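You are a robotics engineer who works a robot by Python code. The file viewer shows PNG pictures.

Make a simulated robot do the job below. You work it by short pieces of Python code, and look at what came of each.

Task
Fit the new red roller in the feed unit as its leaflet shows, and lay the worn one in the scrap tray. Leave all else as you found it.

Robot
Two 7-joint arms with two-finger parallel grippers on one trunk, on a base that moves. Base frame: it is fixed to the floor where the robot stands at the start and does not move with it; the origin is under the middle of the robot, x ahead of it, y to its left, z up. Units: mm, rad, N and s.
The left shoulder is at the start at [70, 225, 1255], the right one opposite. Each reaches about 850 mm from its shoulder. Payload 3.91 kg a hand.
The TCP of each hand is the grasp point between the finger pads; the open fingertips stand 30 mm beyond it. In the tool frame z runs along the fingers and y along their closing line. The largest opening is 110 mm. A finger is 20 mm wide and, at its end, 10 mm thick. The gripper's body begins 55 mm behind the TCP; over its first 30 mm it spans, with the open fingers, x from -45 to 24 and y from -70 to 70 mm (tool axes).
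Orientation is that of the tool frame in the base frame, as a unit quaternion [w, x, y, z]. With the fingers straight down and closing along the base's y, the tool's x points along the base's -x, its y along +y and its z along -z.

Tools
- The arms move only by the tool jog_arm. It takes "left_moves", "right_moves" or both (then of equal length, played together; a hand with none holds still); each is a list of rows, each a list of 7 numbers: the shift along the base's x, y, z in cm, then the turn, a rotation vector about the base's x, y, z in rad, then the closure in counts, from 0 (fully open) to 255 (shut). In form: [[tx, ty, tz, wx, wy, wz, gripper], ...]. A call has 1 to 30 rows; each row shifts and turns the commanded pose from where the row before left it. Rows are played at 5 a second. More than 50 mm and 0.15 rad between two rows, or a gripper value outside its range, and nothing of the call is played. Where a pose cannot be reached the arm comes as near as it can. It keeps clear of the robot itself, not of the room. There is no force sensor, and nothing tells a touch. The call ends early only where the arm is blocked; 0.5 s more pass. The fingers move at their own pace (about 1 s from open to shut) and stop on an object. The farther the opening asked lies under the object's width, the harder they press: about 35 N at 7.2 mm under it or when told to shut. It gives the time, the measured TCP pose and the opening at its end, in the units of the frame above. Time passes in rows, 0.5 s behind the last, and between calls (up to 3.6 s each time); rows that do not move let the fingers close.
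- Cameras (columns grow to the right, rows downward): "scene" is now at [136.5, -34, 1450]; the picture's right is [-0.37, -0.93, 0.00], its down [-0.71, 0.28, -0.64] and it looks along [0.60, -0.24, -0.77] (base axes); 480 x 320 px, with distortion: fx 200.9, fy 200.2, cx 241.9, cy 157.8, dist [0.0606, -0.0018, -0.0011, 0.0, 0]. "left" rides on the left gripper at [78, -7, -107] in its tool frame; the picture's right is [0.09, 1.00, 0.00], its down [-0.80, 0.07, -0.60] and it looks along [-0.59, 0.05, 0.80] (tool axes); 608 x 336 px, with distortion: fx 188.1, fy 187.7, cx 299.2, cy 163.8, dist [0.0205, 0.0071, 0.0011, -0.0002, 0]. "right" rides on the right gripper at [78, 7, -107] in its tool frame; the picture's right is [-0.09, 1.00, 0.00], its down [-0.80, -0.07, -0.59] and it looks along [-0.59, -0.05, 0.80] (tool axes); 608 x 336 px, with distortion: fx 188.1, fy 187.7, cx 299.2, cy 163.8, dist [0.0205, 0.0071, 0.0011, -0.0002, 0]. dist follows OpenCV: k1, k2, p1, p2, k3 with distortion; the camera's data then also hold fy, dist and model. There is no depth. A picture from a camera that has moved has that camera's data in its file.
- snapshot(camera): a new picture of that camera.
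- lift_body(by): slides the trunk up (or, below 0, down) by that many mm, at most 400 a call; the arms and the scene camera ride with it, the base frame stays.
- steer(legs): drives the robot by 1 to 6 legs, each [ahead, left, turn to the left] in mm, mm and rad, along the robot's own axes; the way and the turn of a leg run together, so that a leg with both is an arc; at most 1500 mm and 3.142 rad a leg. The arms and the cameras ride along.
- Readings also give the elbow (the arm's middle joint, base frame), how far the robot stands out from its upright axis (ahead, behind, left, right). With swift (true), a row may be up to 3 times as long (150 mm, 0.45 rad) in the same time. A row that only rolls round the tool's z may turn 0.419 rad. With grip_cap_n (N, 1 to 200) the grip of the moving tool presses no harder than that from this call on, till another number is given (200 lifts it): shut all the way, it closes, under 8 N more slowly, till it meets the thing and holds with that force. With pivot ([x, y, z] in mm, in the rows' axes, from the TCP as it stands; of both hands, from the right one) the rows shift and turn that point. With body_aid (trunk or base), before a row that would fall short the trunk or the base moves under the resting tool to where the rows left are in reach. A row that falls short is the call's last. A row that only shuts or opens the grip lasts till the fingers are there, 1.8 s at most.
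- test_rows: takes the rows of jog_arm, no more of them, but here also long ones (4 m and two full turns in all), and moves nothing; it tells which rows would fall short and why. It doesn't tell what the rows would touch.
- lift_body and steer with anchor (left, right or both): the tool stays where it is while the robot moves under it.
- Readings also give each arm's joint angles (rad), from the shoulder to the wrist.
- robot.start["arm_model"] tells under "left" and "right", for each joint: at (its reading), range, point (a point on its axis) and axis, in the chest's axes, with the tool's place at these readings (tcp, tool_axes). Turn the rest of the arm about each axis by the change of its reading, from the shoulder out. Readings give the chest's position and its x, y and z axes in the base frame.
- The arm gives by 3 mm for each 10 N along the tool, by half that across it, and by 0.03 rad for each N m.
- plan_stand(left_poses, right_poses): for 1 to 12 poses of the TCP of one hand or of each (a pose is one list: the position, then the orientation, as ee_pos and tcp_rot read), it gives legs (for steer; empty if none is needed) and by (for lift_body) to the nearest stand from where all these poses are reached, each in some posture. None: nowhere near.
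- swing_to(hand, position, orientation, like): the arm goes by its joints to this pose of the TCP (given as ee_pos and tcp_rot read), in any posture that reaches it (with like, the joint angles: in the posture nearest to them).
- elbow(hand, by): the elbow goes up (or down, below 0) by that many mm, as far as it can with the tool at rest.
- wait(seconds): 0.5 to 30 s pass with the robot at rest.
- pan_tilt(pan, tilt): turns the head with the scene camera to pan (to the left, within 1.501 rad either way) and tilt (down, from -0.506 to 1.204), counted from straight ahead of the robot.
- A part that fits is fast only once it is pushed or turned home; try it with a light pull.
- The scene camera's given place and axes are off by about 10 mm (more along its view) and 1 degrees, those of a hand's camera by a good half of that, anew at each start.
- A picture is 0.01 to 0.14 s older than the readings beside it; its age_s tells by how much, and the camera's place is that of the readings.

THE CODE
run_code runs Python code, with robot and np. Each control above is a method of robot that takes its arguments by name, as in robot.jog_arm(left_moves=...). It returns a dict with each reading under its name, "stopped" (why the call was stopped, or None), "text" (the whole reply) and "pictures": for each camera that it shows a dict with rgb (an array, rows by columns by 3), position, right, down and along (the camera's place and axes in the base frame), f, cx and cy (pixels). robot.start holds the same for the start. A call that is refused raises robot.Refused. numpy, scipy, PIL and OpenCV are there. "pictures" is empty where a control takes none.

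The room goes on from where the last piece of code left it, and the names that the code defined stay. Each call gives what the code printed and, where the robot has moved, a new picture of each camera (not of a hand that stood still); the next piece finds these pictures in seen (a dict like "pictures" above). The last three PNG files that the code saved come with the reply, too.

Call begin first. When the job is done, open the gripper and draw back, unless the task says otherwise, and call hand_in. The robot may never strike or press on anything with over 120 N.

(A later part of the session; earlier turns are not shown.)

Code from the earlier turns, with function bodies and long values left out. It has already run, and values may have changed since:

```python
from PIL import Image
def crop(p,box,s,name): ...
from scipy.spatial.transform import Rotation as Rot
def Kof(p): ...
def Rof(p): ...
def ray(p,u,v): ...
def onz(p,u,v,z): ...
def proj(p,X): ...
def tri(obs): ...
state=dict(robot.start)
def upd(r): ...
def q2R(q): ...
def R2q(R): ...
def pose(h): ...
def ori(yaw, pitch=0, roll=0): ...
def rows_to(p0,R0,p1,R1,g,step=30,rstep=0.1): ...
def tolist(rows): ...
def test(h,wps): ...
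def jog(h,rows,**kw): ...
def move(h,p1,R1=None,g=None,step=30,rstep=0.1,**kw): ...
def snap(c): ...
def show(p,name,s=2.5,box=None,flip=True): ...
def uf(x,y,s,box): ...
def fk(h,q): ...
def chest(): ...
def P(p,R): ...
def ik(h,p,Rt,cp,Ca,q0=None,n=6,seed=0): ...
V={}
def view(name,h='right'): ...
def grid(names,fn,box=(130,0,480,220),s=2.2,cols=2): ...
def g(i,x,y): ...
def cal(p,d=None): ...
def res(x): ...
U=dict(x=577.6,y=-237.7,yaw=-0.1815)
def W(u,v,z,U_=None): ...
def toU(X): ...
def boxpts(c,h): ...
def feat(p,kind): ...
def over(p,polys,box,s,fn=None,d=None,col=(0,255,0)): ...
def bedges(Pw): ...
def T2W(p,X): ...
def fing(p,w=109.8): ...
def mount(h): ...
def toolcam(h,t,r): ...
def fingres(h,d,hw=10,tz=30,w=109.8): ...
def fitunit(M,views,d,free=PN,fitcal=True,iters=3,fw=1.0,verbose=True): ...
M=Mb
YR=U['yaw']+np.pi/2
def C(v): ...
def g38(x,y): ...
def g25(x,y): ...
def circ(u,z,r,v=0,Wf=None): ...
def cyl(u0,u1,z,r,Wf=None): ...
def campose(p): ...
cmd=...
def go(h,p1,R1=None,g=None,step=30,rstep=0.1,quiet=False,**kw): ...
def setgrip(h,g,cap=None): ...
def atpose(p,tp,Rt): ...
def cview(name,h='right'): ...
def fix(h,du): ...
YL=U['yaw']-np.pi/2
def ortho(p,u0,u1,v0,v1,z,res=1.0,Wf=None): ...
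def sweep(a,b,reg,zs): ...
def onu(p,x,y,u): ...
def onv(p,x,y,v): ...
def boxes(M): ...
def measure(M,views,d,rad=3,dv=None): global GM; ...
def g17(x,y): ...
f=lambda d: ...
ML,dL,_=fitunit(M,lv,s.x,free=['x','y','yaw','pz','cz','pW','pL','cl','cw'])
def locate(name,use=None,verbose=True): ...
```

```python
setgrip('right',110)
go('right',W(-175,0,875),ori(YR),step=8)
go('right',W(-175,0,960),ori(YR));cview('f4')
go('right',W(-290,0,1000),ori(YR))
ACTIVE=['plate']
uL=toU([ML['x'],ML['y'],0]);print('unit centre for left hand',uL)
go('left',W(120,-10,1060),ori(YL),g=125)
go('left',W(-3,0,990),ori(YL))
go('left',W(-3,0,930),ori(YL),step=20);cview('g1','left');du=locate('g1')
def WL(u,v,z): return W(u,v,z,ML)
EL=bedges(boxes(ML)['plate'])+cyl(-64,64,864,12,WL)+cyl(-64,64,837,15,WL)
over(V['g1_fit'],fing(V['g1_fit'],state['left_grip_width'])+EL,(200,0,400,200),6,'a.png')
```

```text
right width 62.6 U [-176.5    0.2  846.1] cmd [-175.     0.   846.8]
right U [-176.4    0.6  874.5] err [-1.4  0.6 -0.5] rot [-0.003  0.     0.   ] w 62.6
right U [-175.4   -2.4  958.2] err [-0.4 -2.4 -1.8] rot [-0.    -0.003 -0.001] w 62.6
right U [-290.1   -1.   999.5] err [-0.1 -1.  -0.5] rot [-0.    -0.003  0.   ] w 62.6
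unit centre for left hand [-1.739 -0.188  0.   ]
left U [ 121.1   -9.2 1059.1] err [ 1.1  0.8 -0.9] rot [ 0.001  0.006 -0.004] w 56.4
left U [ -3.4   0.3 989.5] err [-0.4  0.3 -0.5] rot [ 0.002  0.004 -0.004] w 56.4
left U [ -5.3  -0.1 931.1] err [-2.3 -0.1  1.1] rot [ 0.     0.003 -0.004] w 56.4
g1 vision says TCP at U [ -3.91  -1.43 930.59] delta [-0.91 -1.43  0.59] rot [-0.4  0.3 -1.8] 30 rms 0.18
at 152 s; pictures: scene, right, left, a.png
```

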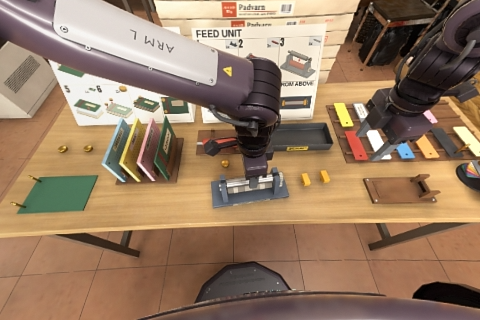

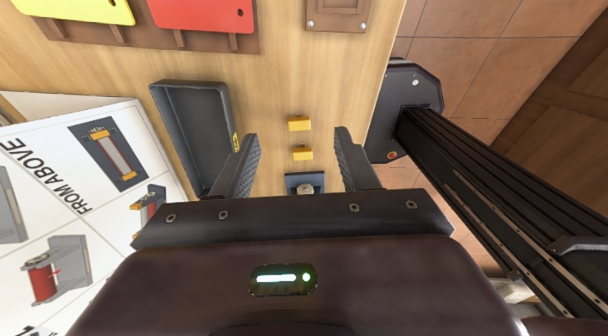

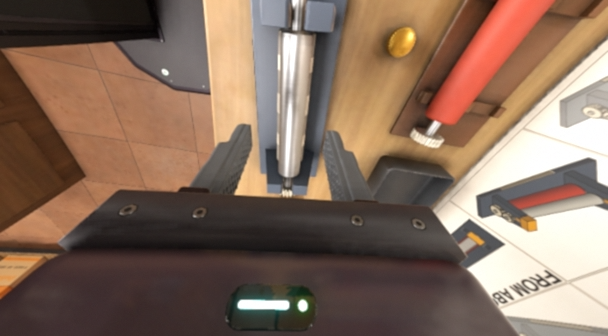

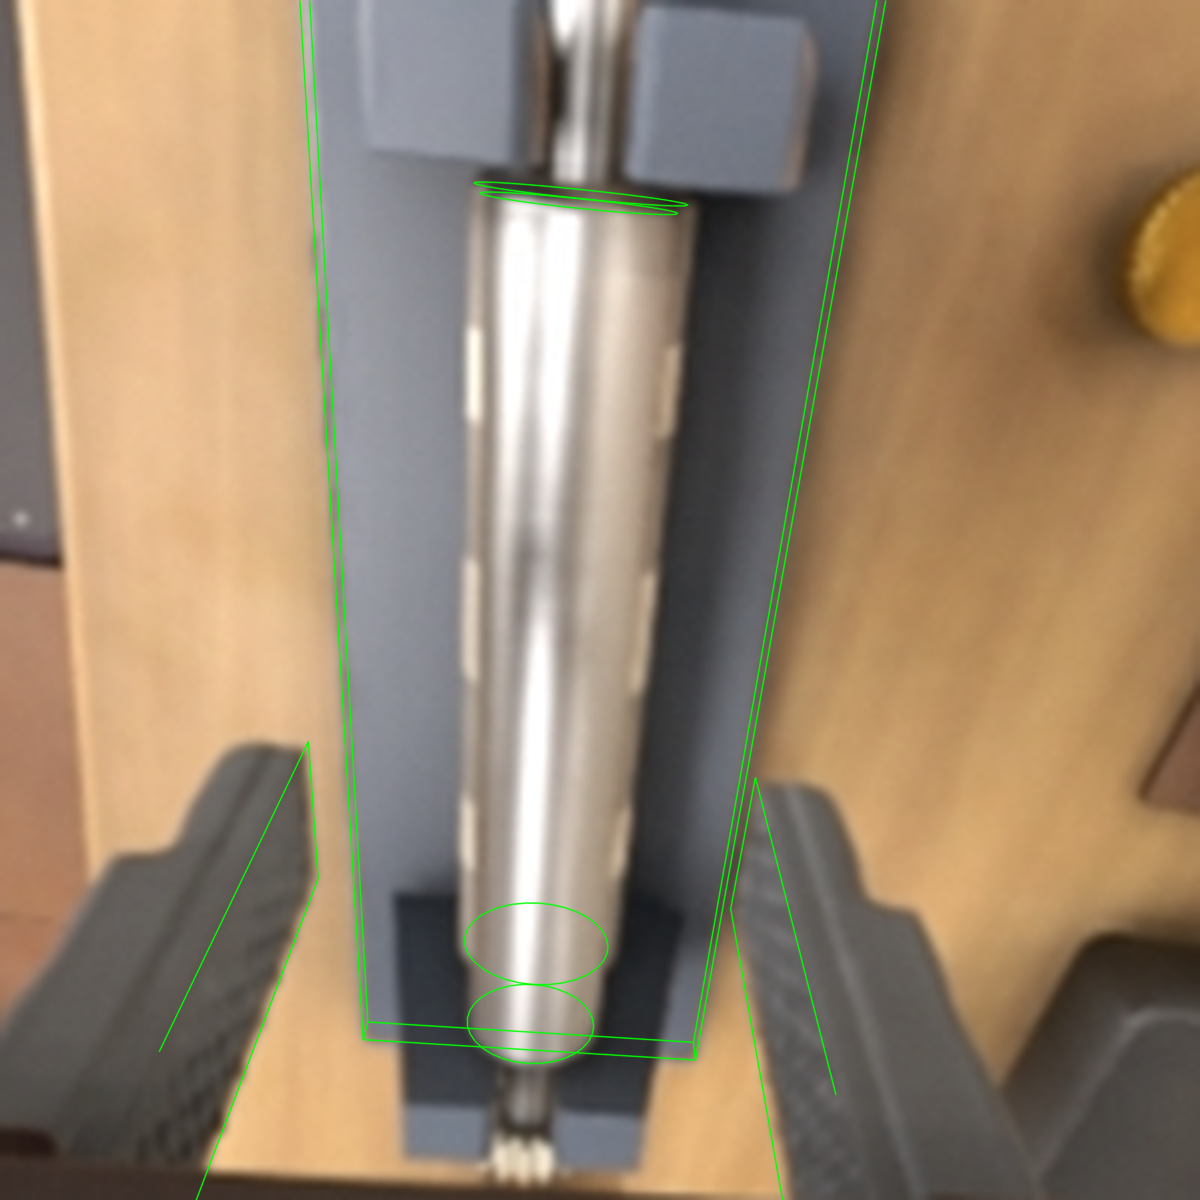

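```python
fix('left',np.array([-1.2,-1.0,0.7]))
YL2=YL+0.006
go('left',W(-5,-0.2,900),ori(YL2),step=10);cview('g2','left');du=locate('g2')
go('left',W(-5,-0.2,886),ori(YL2),step=5);cview('g3','left');du=locate('g3')
over(V['g3_fit'],fing(V['g3_fit'],state['left_grip_width'])+EL,(200,0,400,200),6,'a.png')
```

```text
left U [ -3.4   1.8 901. ] err [1.6 2.  1. ] rot [ 0.001  0.006 -0.002] w 56.4
g2 vision says TCP at U [ -3.99   0.12 900.94] delta [1.01 0.32 0.94] rot [ 0.  -0.   0.8] 27 rms 0.22
left U [ -3.1   0.5 887.2] err [1.9 0.7 1.2] rot [ 0.001  0.006 -0.002] w 56.4
g3 vision says TCP at U [ -5.1   -0.66 886.93] delta [-0.1  -0.46  0.93] rot [-0.4  0.1  0.4] 23 rms 0.23
at 154 s; pictures: scene, left, a.png
```

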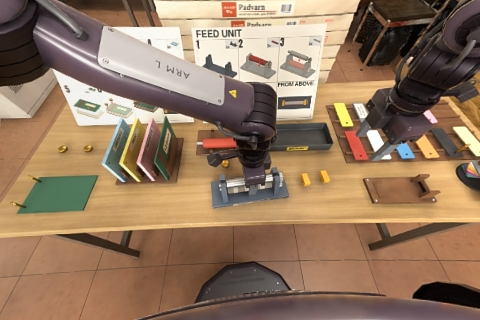

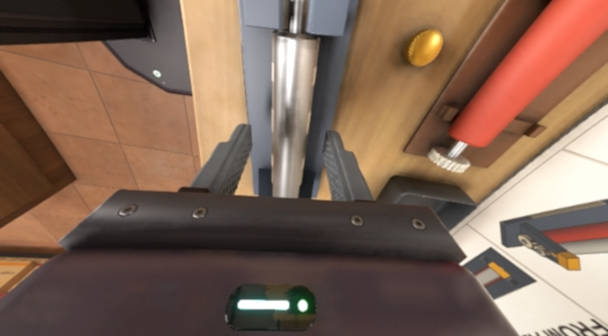

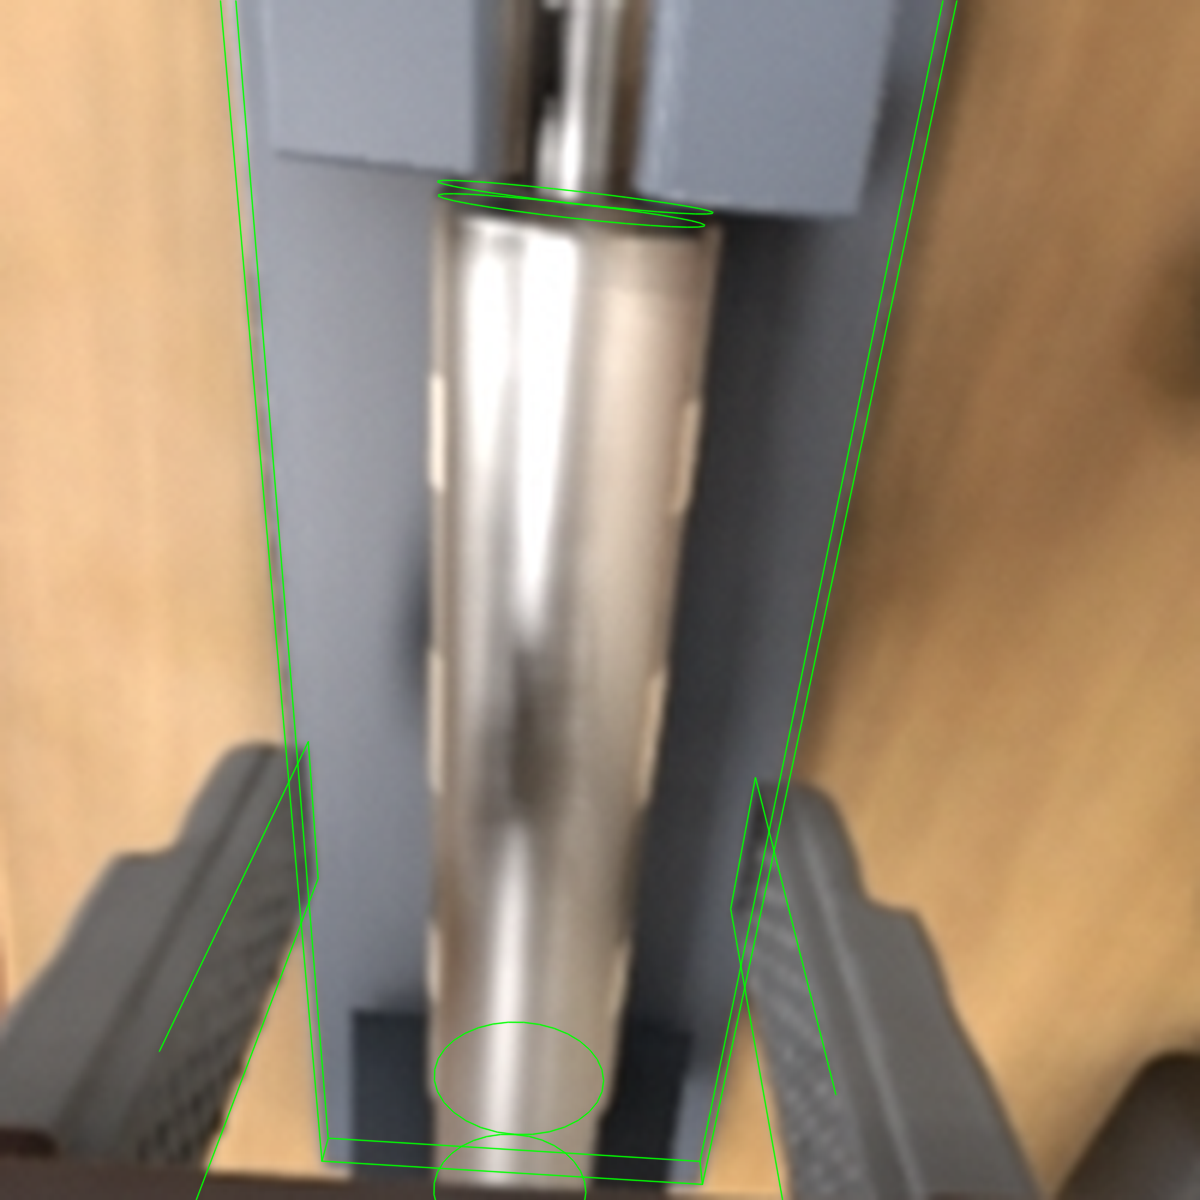

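```python
go('left',W(-5,0,882.5),ori(YL2),step=2)
setgrip('left',255,cap=200);cview('g4','left');locate('g4')
for i,z in enumerate((887,893,901)):
    go('left',W(-5,0,z),ori(YL2),step=1.5);cview('g%d'%(5+i),'left');locate('g%d'%(5+i))
grid(['g4','g5','g6','g7'],'a.png',box=(230,0,360,200),s=3,cols=4)
```

```text
left U [ -4.1   0.2 881.7] err [ 0.9  0.2 -0.8] rot [ 0.001  0.006 -0.002] w 56.4
left width 23.1 U [ -4.1  -0.4 882. ] cmd [ -5.   -0.  882.5]
g4 vision says TCP at U [ -5.     0.2  883.37] delta [0.   0.2  0.87] rot [ 0.2 -0.  -0.2] 17 rms 0.15
left U [ -2.6  -0.4 886.7] err [ 2.4 -0.4 -0.3] rot [ 0.002  0.001 -0.002] w 23.1
g5 vision says TCP at U [ -4.97   0.25 886.93] delta [ 0.03  0.25 -0.07] rot [ 0.1 -0.  -0.1] 18 rms 0.19
left U [ -3.7   1.1 891.9] err [ 1.3  1.1 -1.1] rot [ 0.002  0.001 -0.002] w 23.1
g6 vision says TCP at U [ -4.94   0.26 892.49] delta [ 0.06  0.26 -0.51] rot [ 0. -0.  0.] 19 rms 0.12
left U [ -3.5   0.3 899.6] err [ 1.5  0.3 -1.4] rot [ 0.002  0.001 -0.002] w 23.1
g7 vision says TCP at U [ -4.99   0.39 901.1 ] delta [0.01 0.39 0.1 ] rot [ 0.  -0.   0.1] 19 rms 0.15
at 160 s; pictures: scene, left, a.png
```

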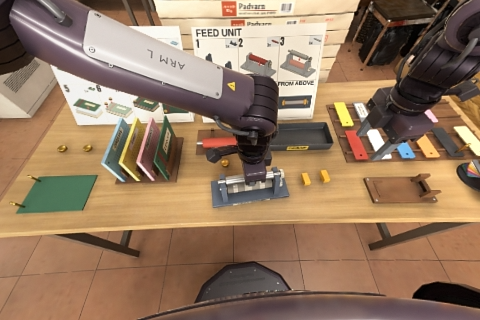

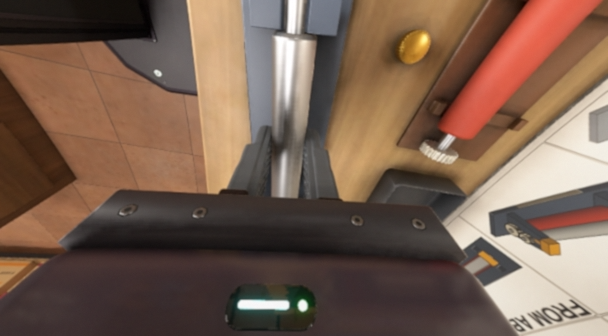

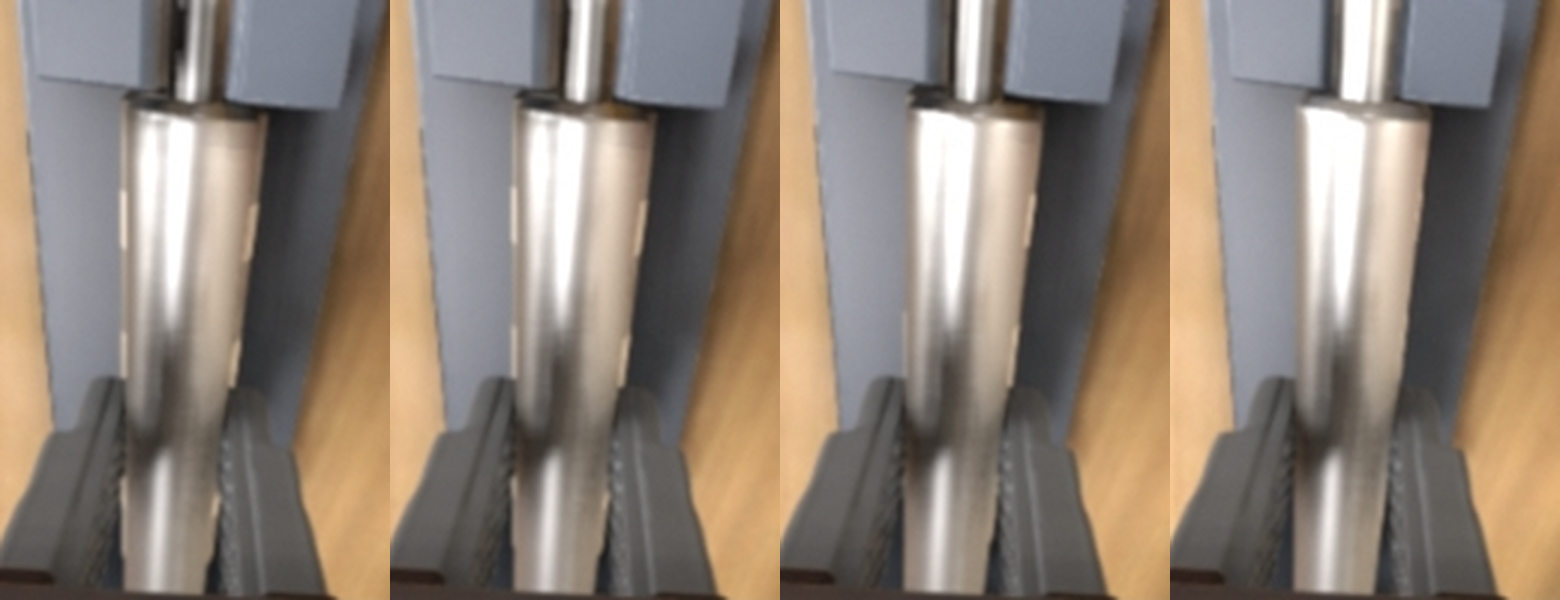

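```python
go('left',W(-5,0,915),ori(YL2),step=2);cview('g8','left')
go('left',W(-5,0,935),ori(YL2),step=5);cview('g9','left')
go('left',W(-5,0,1040),ori(YL2),step=15);cview('g10','left');locate('g10')
go('left',W(300,-50,1060),ori(YL2),step=20);cview('g11','left')
grid(['g8','g9','g10','g11'],'a.png',box=(230,0,360,200),s=3,cols=4)
```

```text
left U [ -3.9   0.6 914.2] err [ 1.1  0.6 -0.8] rot [ 0.001 -0.002  0.   ] w 23.1
left U [ -3.2   1.5 932.5] err [ 1.8  1.5 -2.5] rot [0.002 0.001 0.   ] w 23.1
left U [  -4.6    0.4 1039.4] err [ 0.4  0.4 -0.6] rot [ 0.002  0.001 -0.002] w 23.1
g10 vision says TCP at U [  -5.      1.44 1039.62] delta [ 0.    1.44 -0.38] rot [-0.1 -0.3 -0.4] 28 rms 0.19
left U [ 300.4  -49.  1058.6] err [ 0.4  1.  -1.4] rot [ 0.     0.003 -0.002] w 23.1
at 168 s; pictures: scene, left, a.png
```

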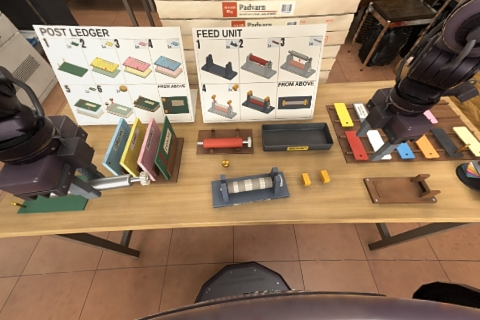

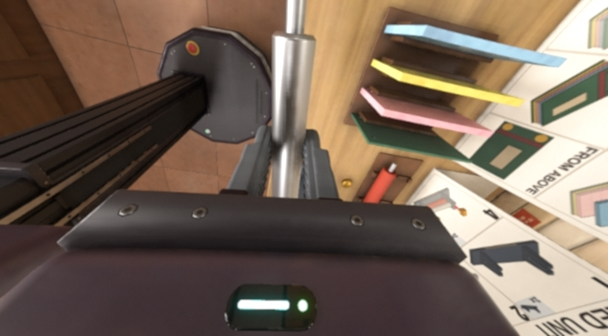

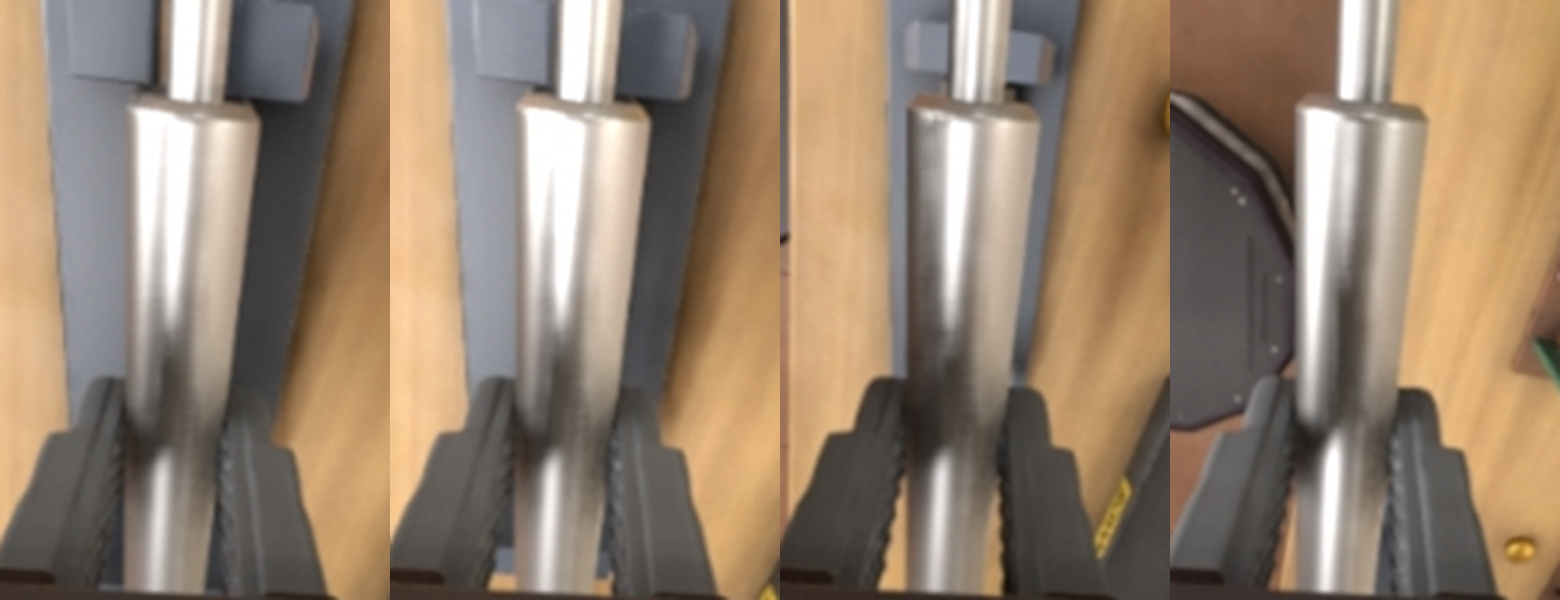

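```python
YT=-0.283+np.pi/2
go('right',W(-170,160,985),ori(YT));view('t1')
go('right',W(-50,170,985),ori(YT));view('t2')
go('right',W(30,175,940),ori(YT));view('t3')
go('right',W(30,110,960),ori(YT));view('t4')
print(state['right_joint angles'])
ims=[ortho(C(v),-330,170,60,310,z,0.4)[0] for v,z in(('t1',835),('t3',822))]
Image.fromarray(np.vstack(ims)).save('a.png')
grid(['t1','t2','t3','t4'],'b.png',box=(150,0,450,200),s=2.5)
```

```text
right U [-170.7  160.   985.3] err [-0.7  0.   0.3] rot [-0.002 -0.001 -0.004] w 62.6
right U [-50.2 168.  984.7] err [-0.2 -2.  -0.3] rot [-0.004 -0.001 -0.004] w 62.6
right U [ 29.3 173.4 939.4] err [-0.7 -1.6 -0.6] rot [-0.002 -0.001 -0.004] w 62.6
right U [ 29.5 108.8 958.3] err [-0.5 -1.2 -1.7] rot [-0.003 -0.002 -0.004] w 62.6
[1.916, 0.168, -1.976, 1.485, -1.255, 0.36, 1.368]
at 174 s; pictures: scene, right, a.png, b.png
```

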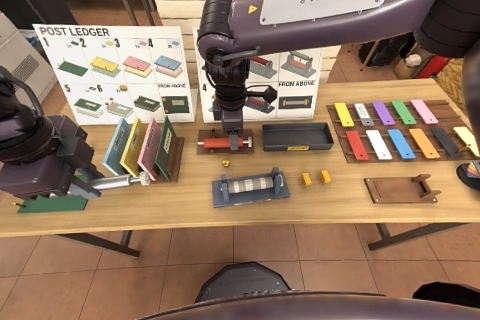

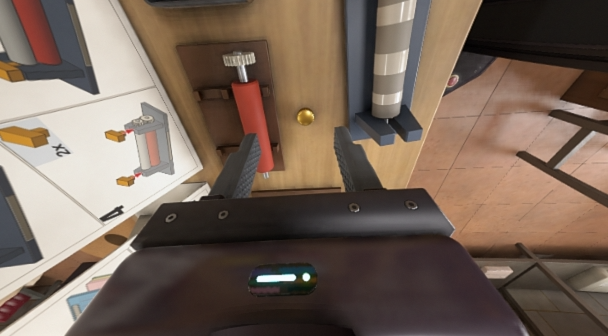

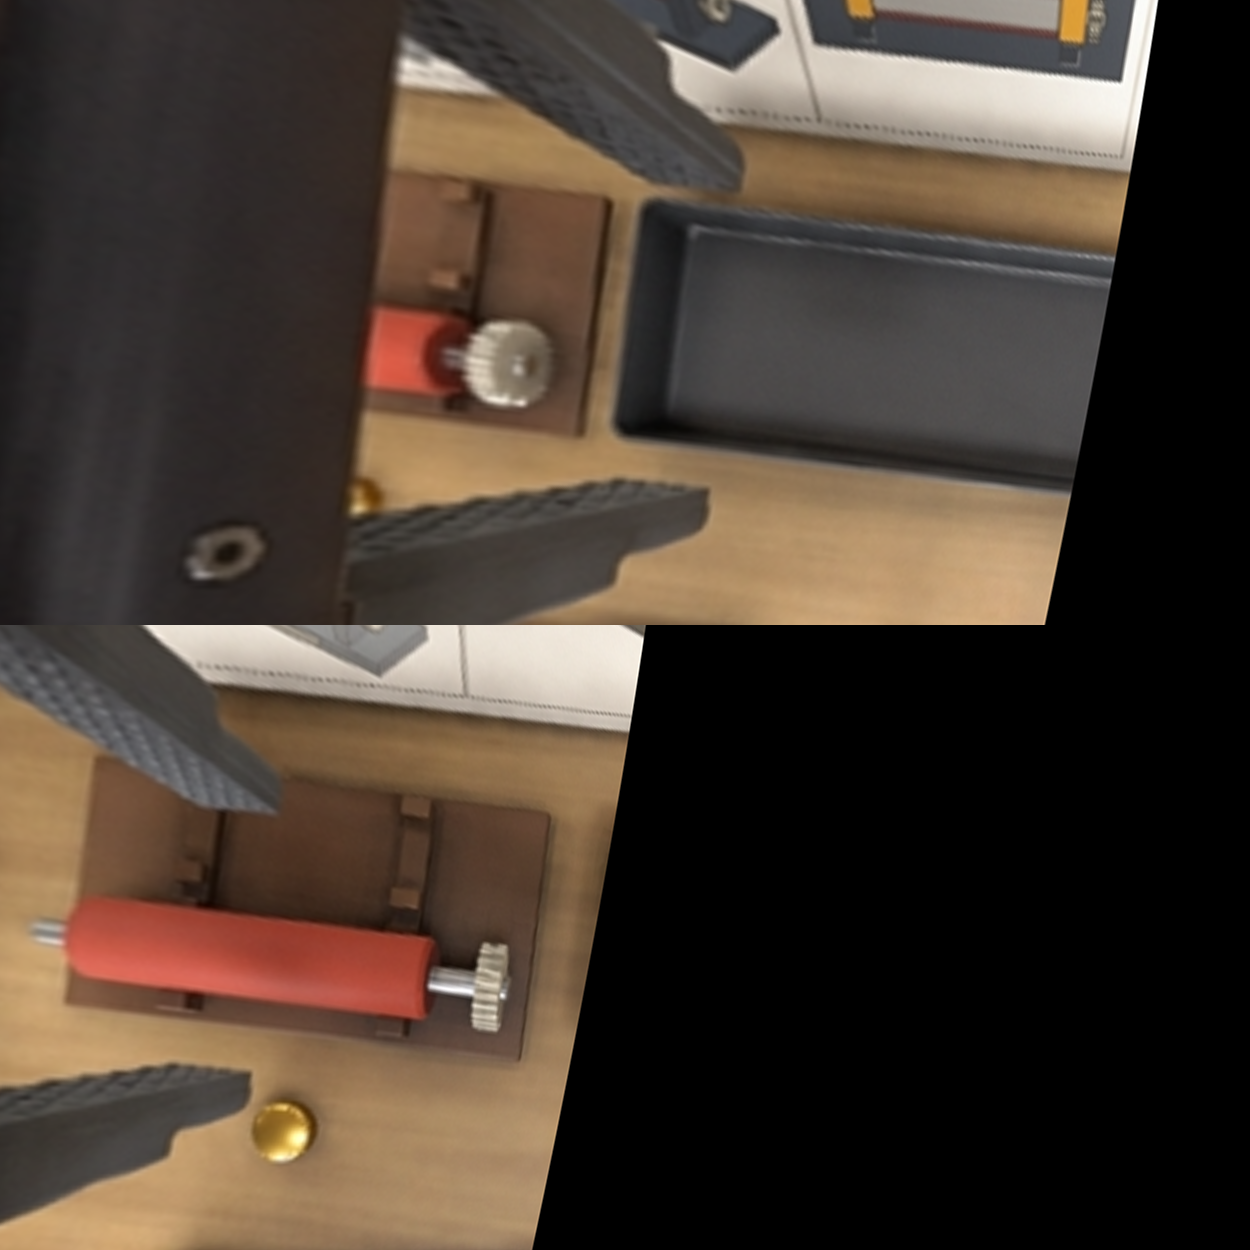

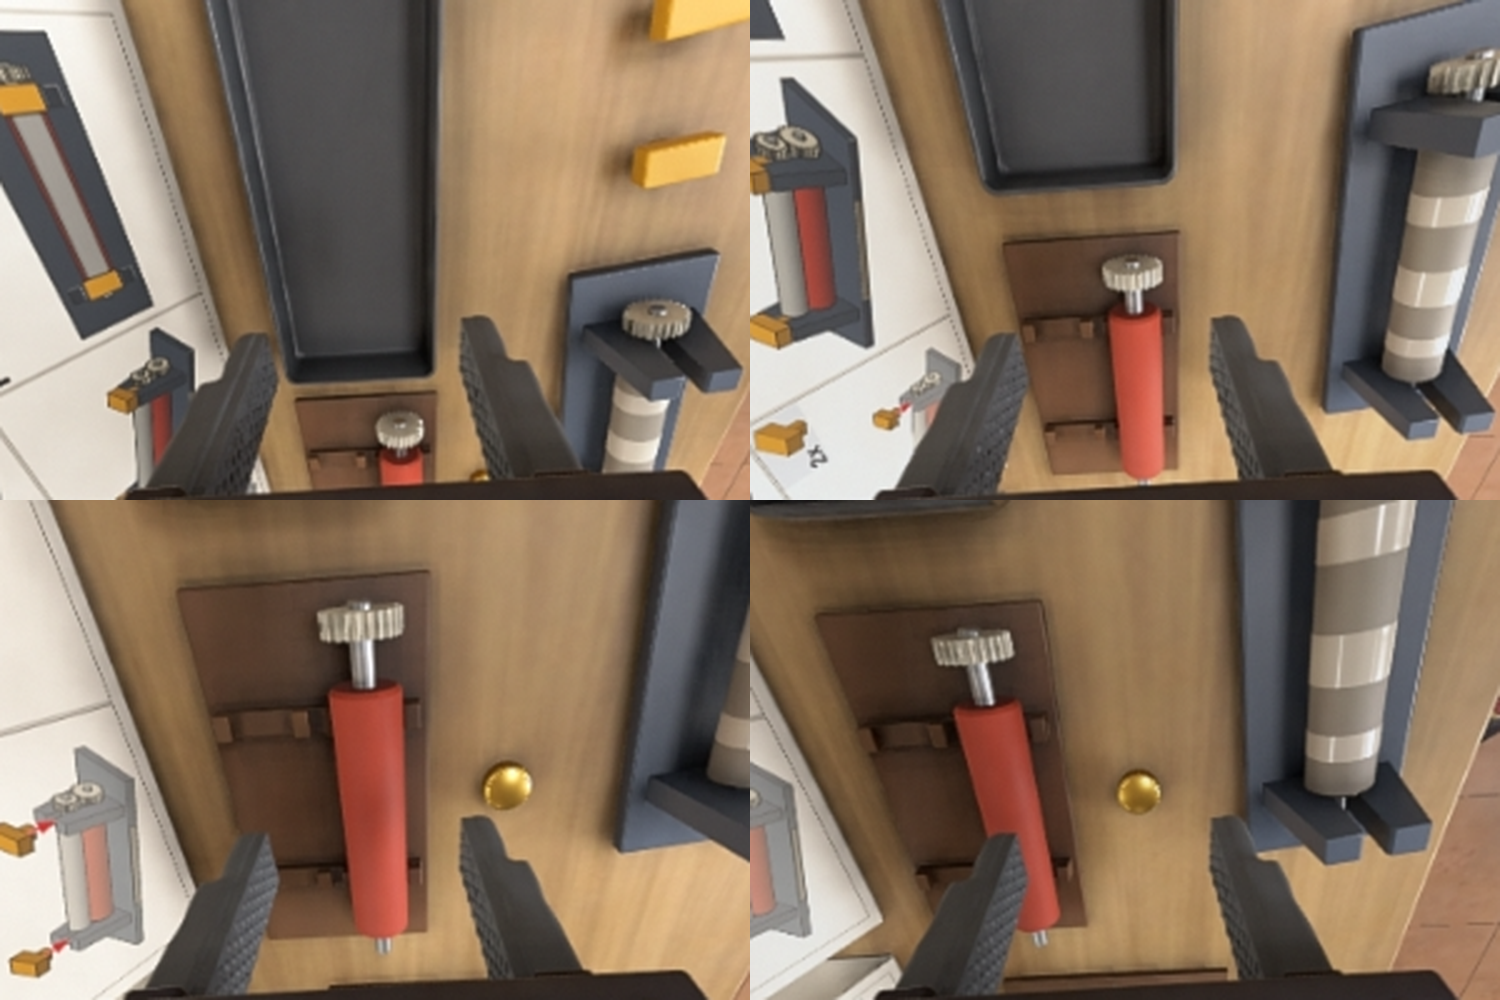

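```python
for n,o in dict(farL=[(C('t1'),*g25(289,382)),(C('t2'),*g25(985,194))],nearL=[(C('t1'),*g25(436,377)),(C('t2'),*g25(1178,182))],
  floorfarL=[(C('t1'),*g25(300,352)),(C('t2'),*g25(1007,174))],
  gear_end=[(C('t1'),*g25(399,427)),(C('t2'),*g25(1132,261)),(C('t3'),*g25(360,604)),(C('t4'),*g25(968,632))],
  far_end=[(C('t3'),*g25(383,948)),(C('t4'),*g25(1041,940)),(C('r13'),*g25(1062,447))]).items():
    X,e=tri(o);print(n,toU(X),e)
im=ortho(C('d4'),-370,-50,60,280,835,0.4)[0];im2=ortho(C('t1'),-370,-50,60,280,835,0.4)[0]
Image.fromarray(np.vstack([im,im2])).save('a.png')
```

```text
farL [-82.717 233.406 825.765] [0.2, 0.2]
nearL [-70.551 133.562 829.949] [0.7, 0.7]
floorfarL [-84.48  228.992 789.3  ] [1.0, 1.0]
gear_end [-32.729 164.208 829.053] [1.5, 1.8, 0.1, 1.0]
far_end [147.848 186.906 827.309] [0.4, 0.5, 0.4]
at 174 s; pictures: a.png
```

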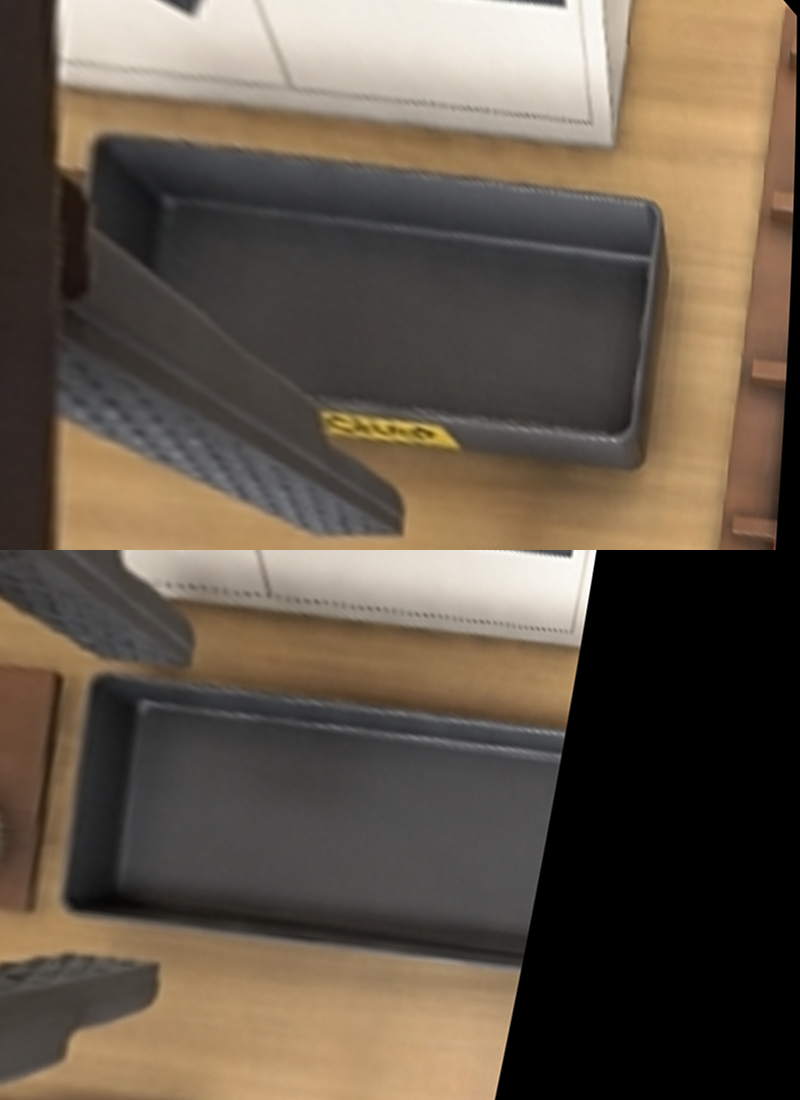

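```python
go('right',W(-4,0,975),ori(YR));cview('h0');du=locate('h0')
go('right',W(-4,0,900),ori(YR),step=20);cview('h1');du=locate('h1')
ER=bedges(boxes(M)['plate'])+cyl(-64,64,835,15)
over(V['h1_fit'],fing(V['h1_fit'],state['right_grip_width'])+ER,(200,0,400,200),6,'a.png')
```

```text
right U [ -3.7  -0.6 976.1] err [ 0.3 -0.6  1.1] rot [ 0.004 -0.007 -0.004] w 62.6
h0 vision says TCP at U [ -1.7    0.88 975.91] delta [2.3  0.88 0.91] rot [ 0.6 -0.3 -3. ] 39 rms 0.13
right U [ -2.5  -1.3 900.6] err [ 1.5 -1.3  0.6] rot [ 0.004 -0.005 -0.004] w 62.6
h1 vision says TCP at U [ -2.05  -0.75 901.53] delta [ 1.95 -0.75  1.53] rot [ 0.4 -0.1 -1.9] 33 rms 0.14
at 177 s; pictures: scene, right, a.png
```

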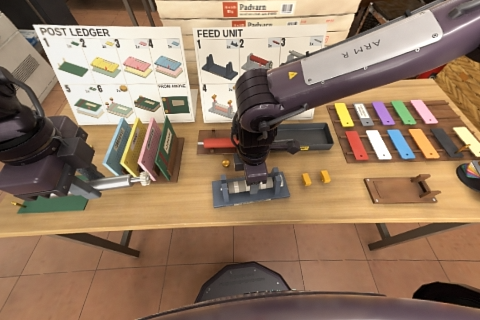

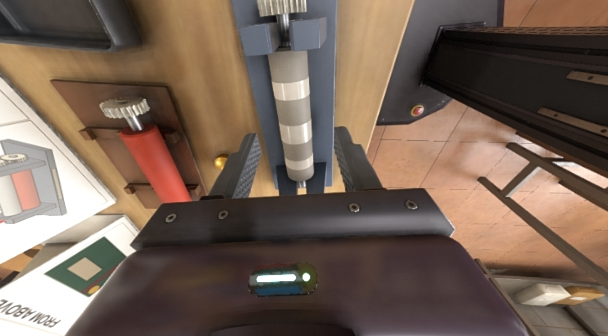

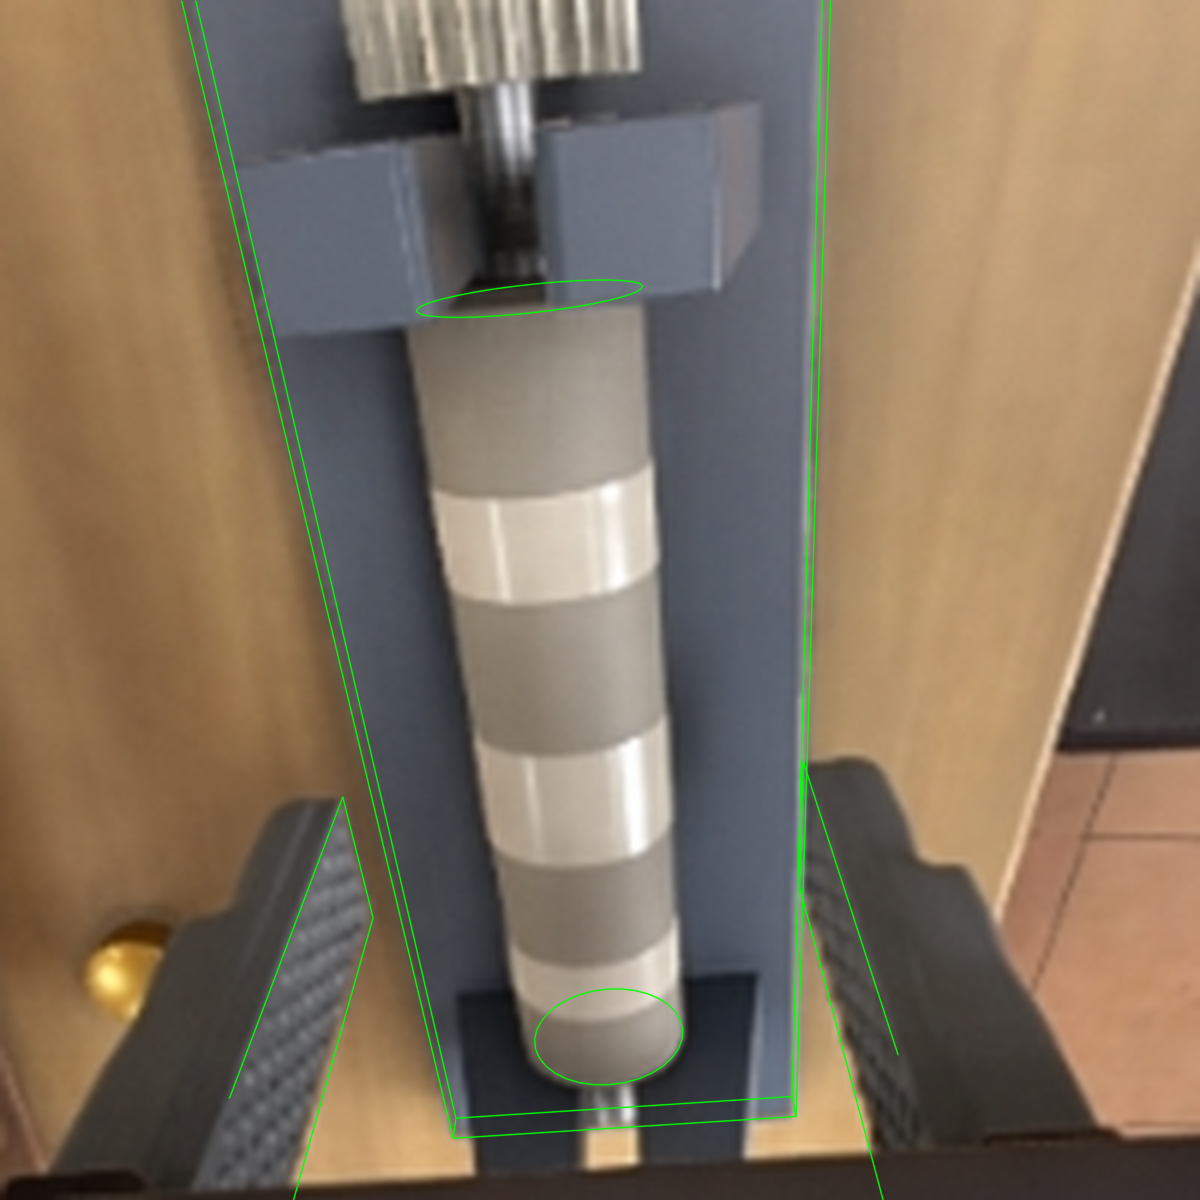

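```python
def sync(name,h='right',wv=(1,1,0.5),use_vis=True):
    raw=V[name+'_raw'];c,Rc=campose(raw);Rm=Rot.concatenate([Rc,raw['Rt']]).mean()
    cmd[h][1]=Rm;V[name]=atpose(raw,cmd[h][0],Rm)
    m=toU((c+raw['tcp'])/2)-toU(cmd[h][0])
    if use_vis:
        du=locate(name);wv=np.array(wv);d=du*wv+m*(1-wv)
    else: d=m*0.7
    print('readings off',m.round(1),'applied',d.round(1));fix(h,d)
sync('h1',wv=(.7,1,.5))
V0=0.6
go('right',W(-4,V0,870),ori(YR),step=10);cview('h2');sync('h2',wv=(.5,1,.5))
go('right',W(-4,V0,855),ori(YR),step=5);cview('h3');locate('h3')
setgrip('right',255,cap=200);cview('h4');locate('h4')
for i,z in enumerate((860,868,880)):
    go('right',W(-4,V0,z),ori(YR),step=1.5);cview('h%d'%(5+i));locate('h%d'%(5+i))
grid(['h3','h4','h5','h7'],'a.png',box=(230,0,360,200),s=3,cols=4)
```

```text
h1 vision says TCP at U [ -2.85  -1.13 901.46] delta [ 1.15 -1.13  1.46] rot [0.1 0.  0.6] 33 rms 0.13
readings off [ 2.1 -1.9  1.6] applied [ 1.4 -1.1  1.5]
right U [ -5.1   0.5 868. ] err [-1.1 -0.1 -2. ] rot [-0.006  0.001  0.004] w 62.6
h2 vision says TCP at U [ -4.02   1.62 869.23] delta [-0.02  1.02 -0.77] rot [ 0.1 -0.1  0.5] 18 rms 0.15
readings off [-0.7 -0.  -1.4] applied [-0.4  1.  -1.1]
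right U [ -5.4  -0.4 854.9] err [-1.4 -1.  -0.1] rot [ 0.003 -0.    -0.004] w 62.6
h3 vision says TCP at U [ -3.99  -0.15 854.99] delta [ 0.01 -0.75 -0.01] rot [ 0.2  0.  -1.7] 15 rms 0.19
right width 30.8 U [ -3.9   0.2 854.7] cmd [ -4.    0.6 855. ]
h4 vision says TCP at U [ -4.03  -0.08 854.74] delta [-0.03 -0.68 -0.26] rot [-0.   0.  -1.1] 15 rms 0.17
right U [ -4.8   1.2 858.1] err [-0.8  0.6 -1.9] rot [ 0.002  0.004 -0.001] w 30.8
h5 vision says TCP at U [ -4.02   0.51 859.37] delta [-0.02 -0.09 -0.63] rot [ 0.   0.  -1.2] 16 rms 0.15
right U [ -5.4   0.5 866.8] err [-1.4 -0.1 -1.2] rot [ 0.002  0.004 -0.001] w 30.8
h6 vision says TCP at U [ -4.03   0.6  867.16] delta [-0.03 -0.   -0.84] rot [ 0.   0.  -0.8] 17 rms 0.13
right U [ -4.5   0.2 879.4] err [-0.5 -0.4 -0.6] rot [ 0.002  0.004 -0.001] w 30.8
h7 vision says TCP at U [ -4.06   0.31 879.95] delta [-0.06 -0.29 -0.05] rot [-0.1  0.1 -1.3] 19 rms 0.27
at 185 s; pictures: scene, right, a.png
```

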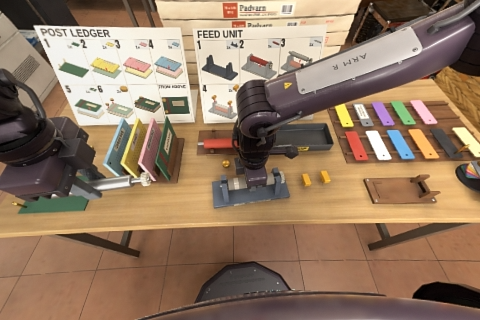

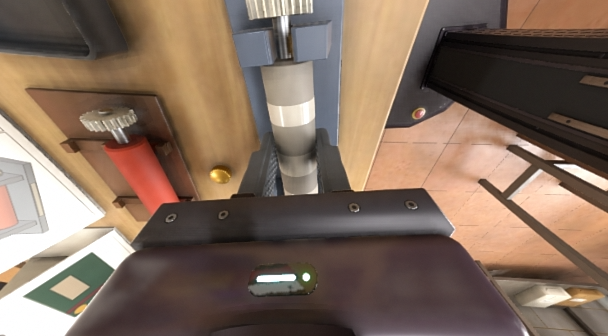

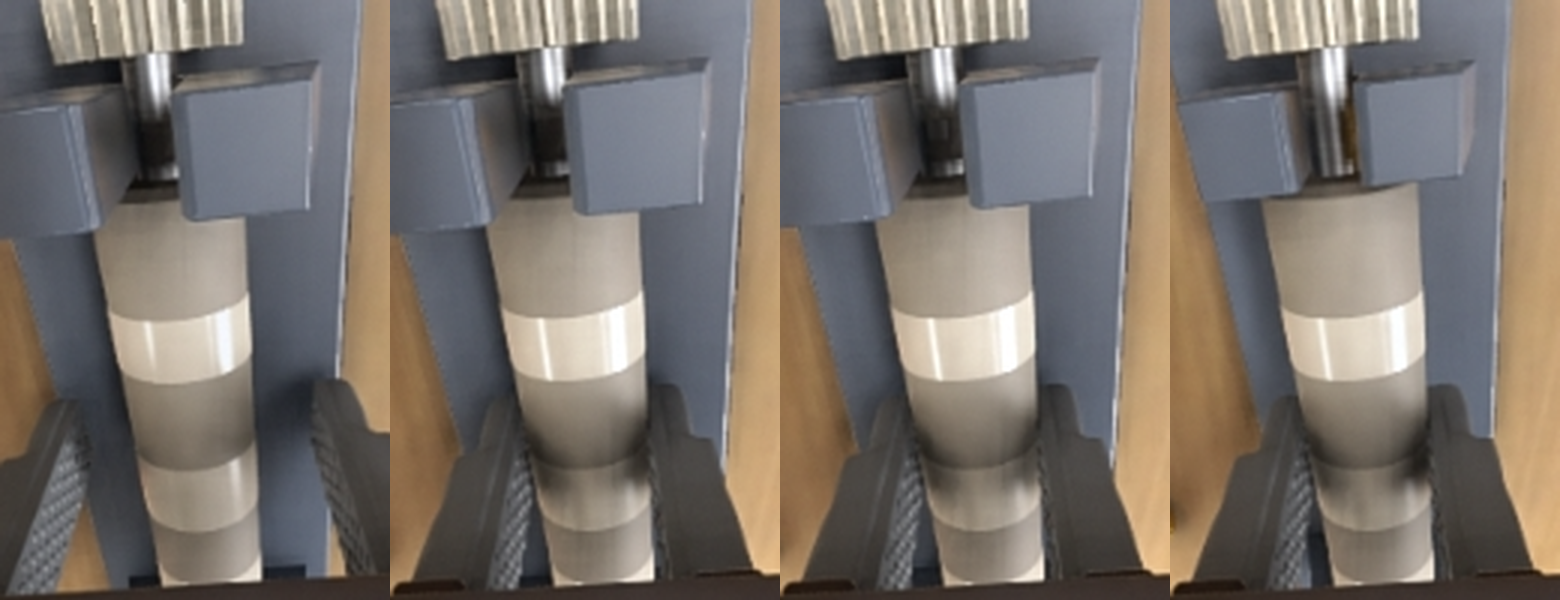

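```python
for n,z in(('h8',895),('h9',905),('h10',915)):
    go('right',W(-4,V0,z),ori(YR),step=2);cview(n);locate(n)
go('right',W(-4,V0,960),ori(YR),step=10);cview('h11');locate('h11')
YT=U['yaw']-0.12+np.pi/2
go('right',W(-194,167,960),ori(YT),step=20)
go('right',W(-194,167,885),ori(YT),step=15);p=cview('i1')
grid(['h8','h9','h10','h11'],'a.png',box=(230,0,360,200),s=3,cols=4)
show(p,'b.png',3,(100,0,500,220),flip=False)
```

```text
right U [ -4.4  -0.2 894.1] err [-0.4 -0.8 -0.9] rot [ 0.002  0.004 -0.001] w 30.8
h8 vision says TCP at U [ -4.05   0.57 894.87] delta [-0.05 -0.03 -0.13] rot [-0.1  0.  -0.2] 20 rms 0.14
right U [ -4.2   0.4 904.5] err [-0.2 -0.2 -0.5] rot [ 0.     0.003 -0.004] w 30.8
h9 vision says TCP at U [ -3.53   0.09 905.02] delta [ 0.47 -0.51  0.02] rot [-0.   0.  -1.4] 21 rms 0.16
right U [ -4.5  -0.7 914.6] err [-0.5 -1.3 -0.4] rot [ 0.     0.003 -0.004] w 30.8
h10 vision says TCP at U [ -3.94   0.37 914.18] delta [ 0.06 -0.23 -0.82] rot [-0.   0.1 -0.7] 21 rms 0.14
right U [ -4.6   0.9 959.6] err [-0.6  0.3 -0.4] rot [ 0.002  0.004 -0.002] w 30.8
h11 vision says TCP at U [ -4.02   0.01 959.01] delta [-0.02 -0.59 -0.99] rot [ 0.1  0.1 -1.6] 23 rms 0.20
right U [-195.   165.7  960. ] err [-1.  -1.3  0. ] rot [0.003 0.002 0.002] w 30.8
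right U [-195.3  166.4  884.8] err [-1.3 -0.6 -0.2] rot [0.003 0.002 0.002] w 30.8
at 195 s; pictures: scene, right, a.png, b.png
```

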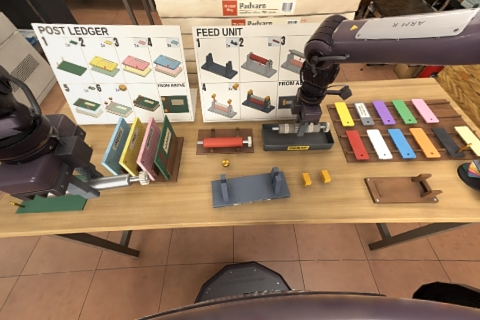

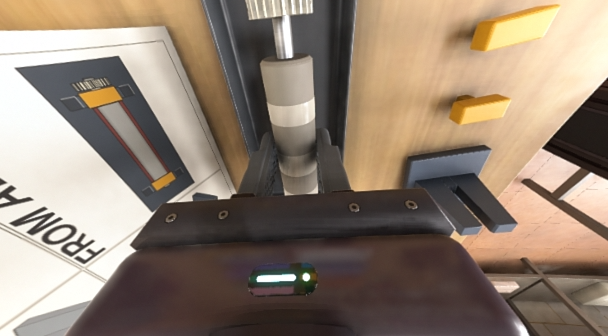

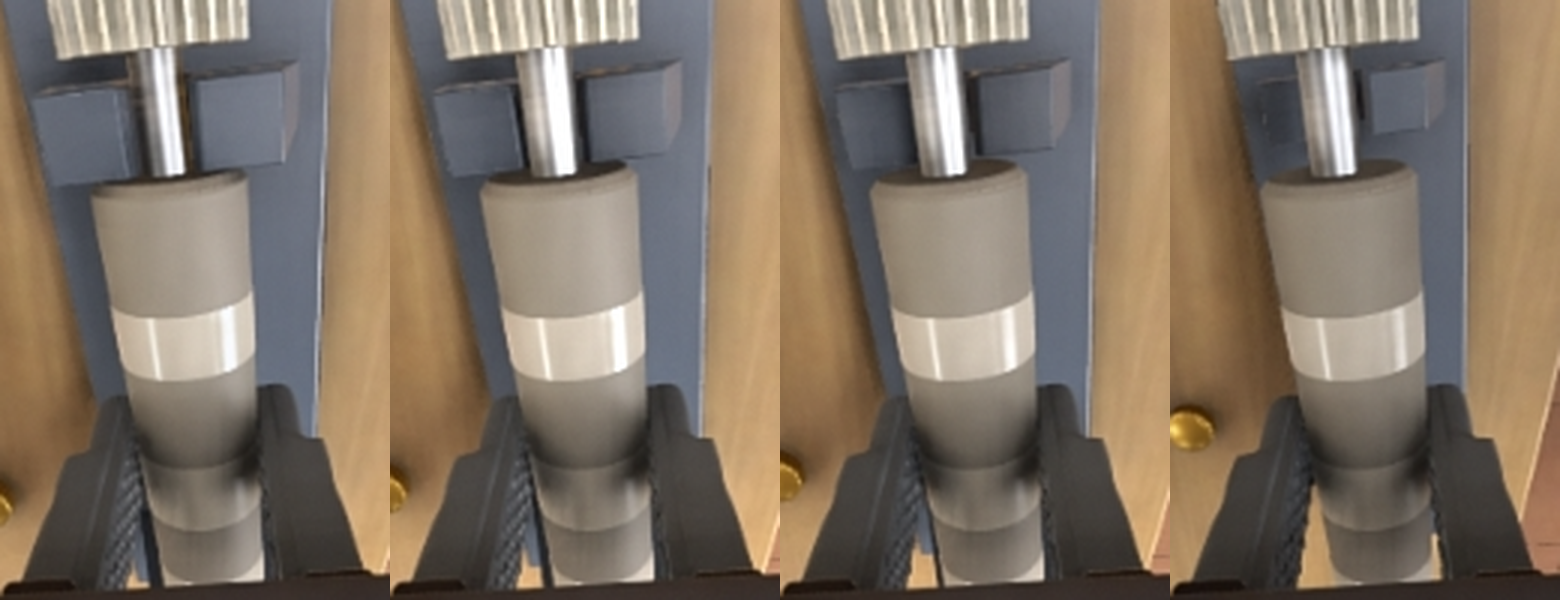

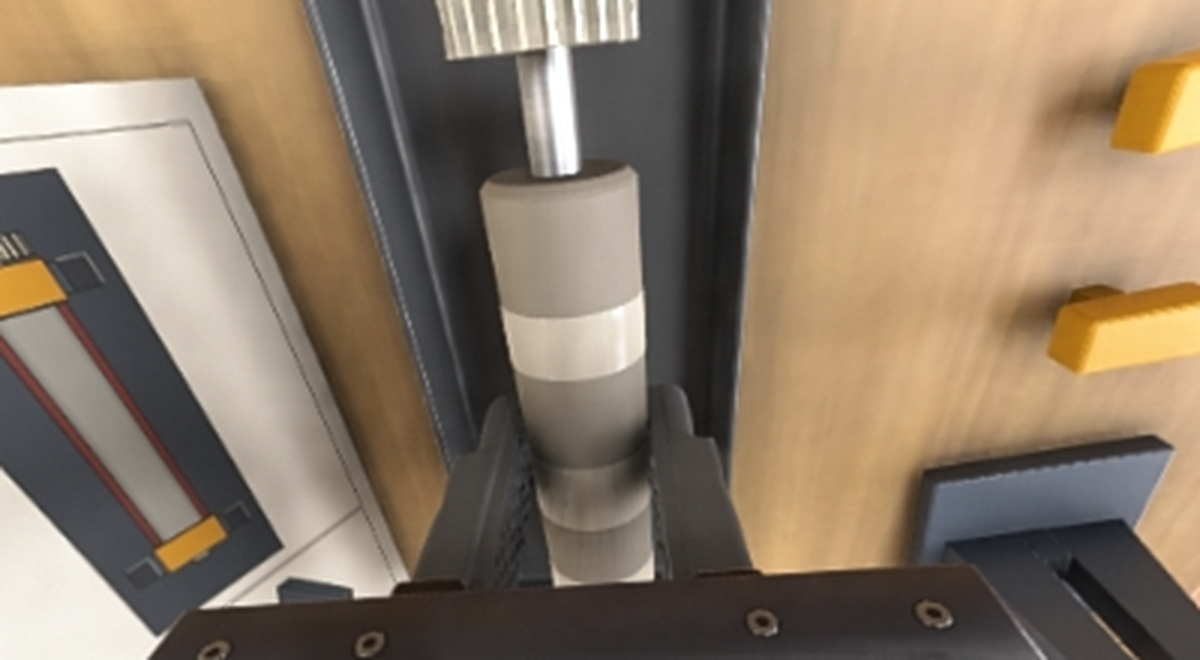

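```python
go('right',W(-194,167,852),ori(YT),step=7);cview('i2')
for n,z in(('i3',845),('i4',842.5),('i5',840.5)):
    go('right',W(-194,167,z),ori(YT),step=2);cview(n);print('cam',toU(campose(V[n+'_raw'])[0]))
grid(['i2','i3','i4','i5'],'a.png',box=(230,0,360,200),s=3,cols=4)
```

```text
right U [-195.6  166.7  853.1] err [-1.6 -0.3  1.1] rot [0.003 0.002 0.002] w 30.8
right U [-196.3  166.8  843.8] err [-2.3 -0.2 -1.2] rot [0.003 0.002 0.002] w 30.8
cam [-194.972  167.085  844.517]
right U [-194.2  166.8  842. ] err [-0.2 -0.2 -0.5] rot [0.003 0.002 0.002] w 30.8
cam [-195.13   165.092  841.429]
right U [-197.2  167.4  841. ] err [-3.2  0.4  0.5] rot [0.003 0.002 0.002] w 30.8
cam [-193.893  167.145  840.098]
at 199 s; pictures: scene, right, a.png
```

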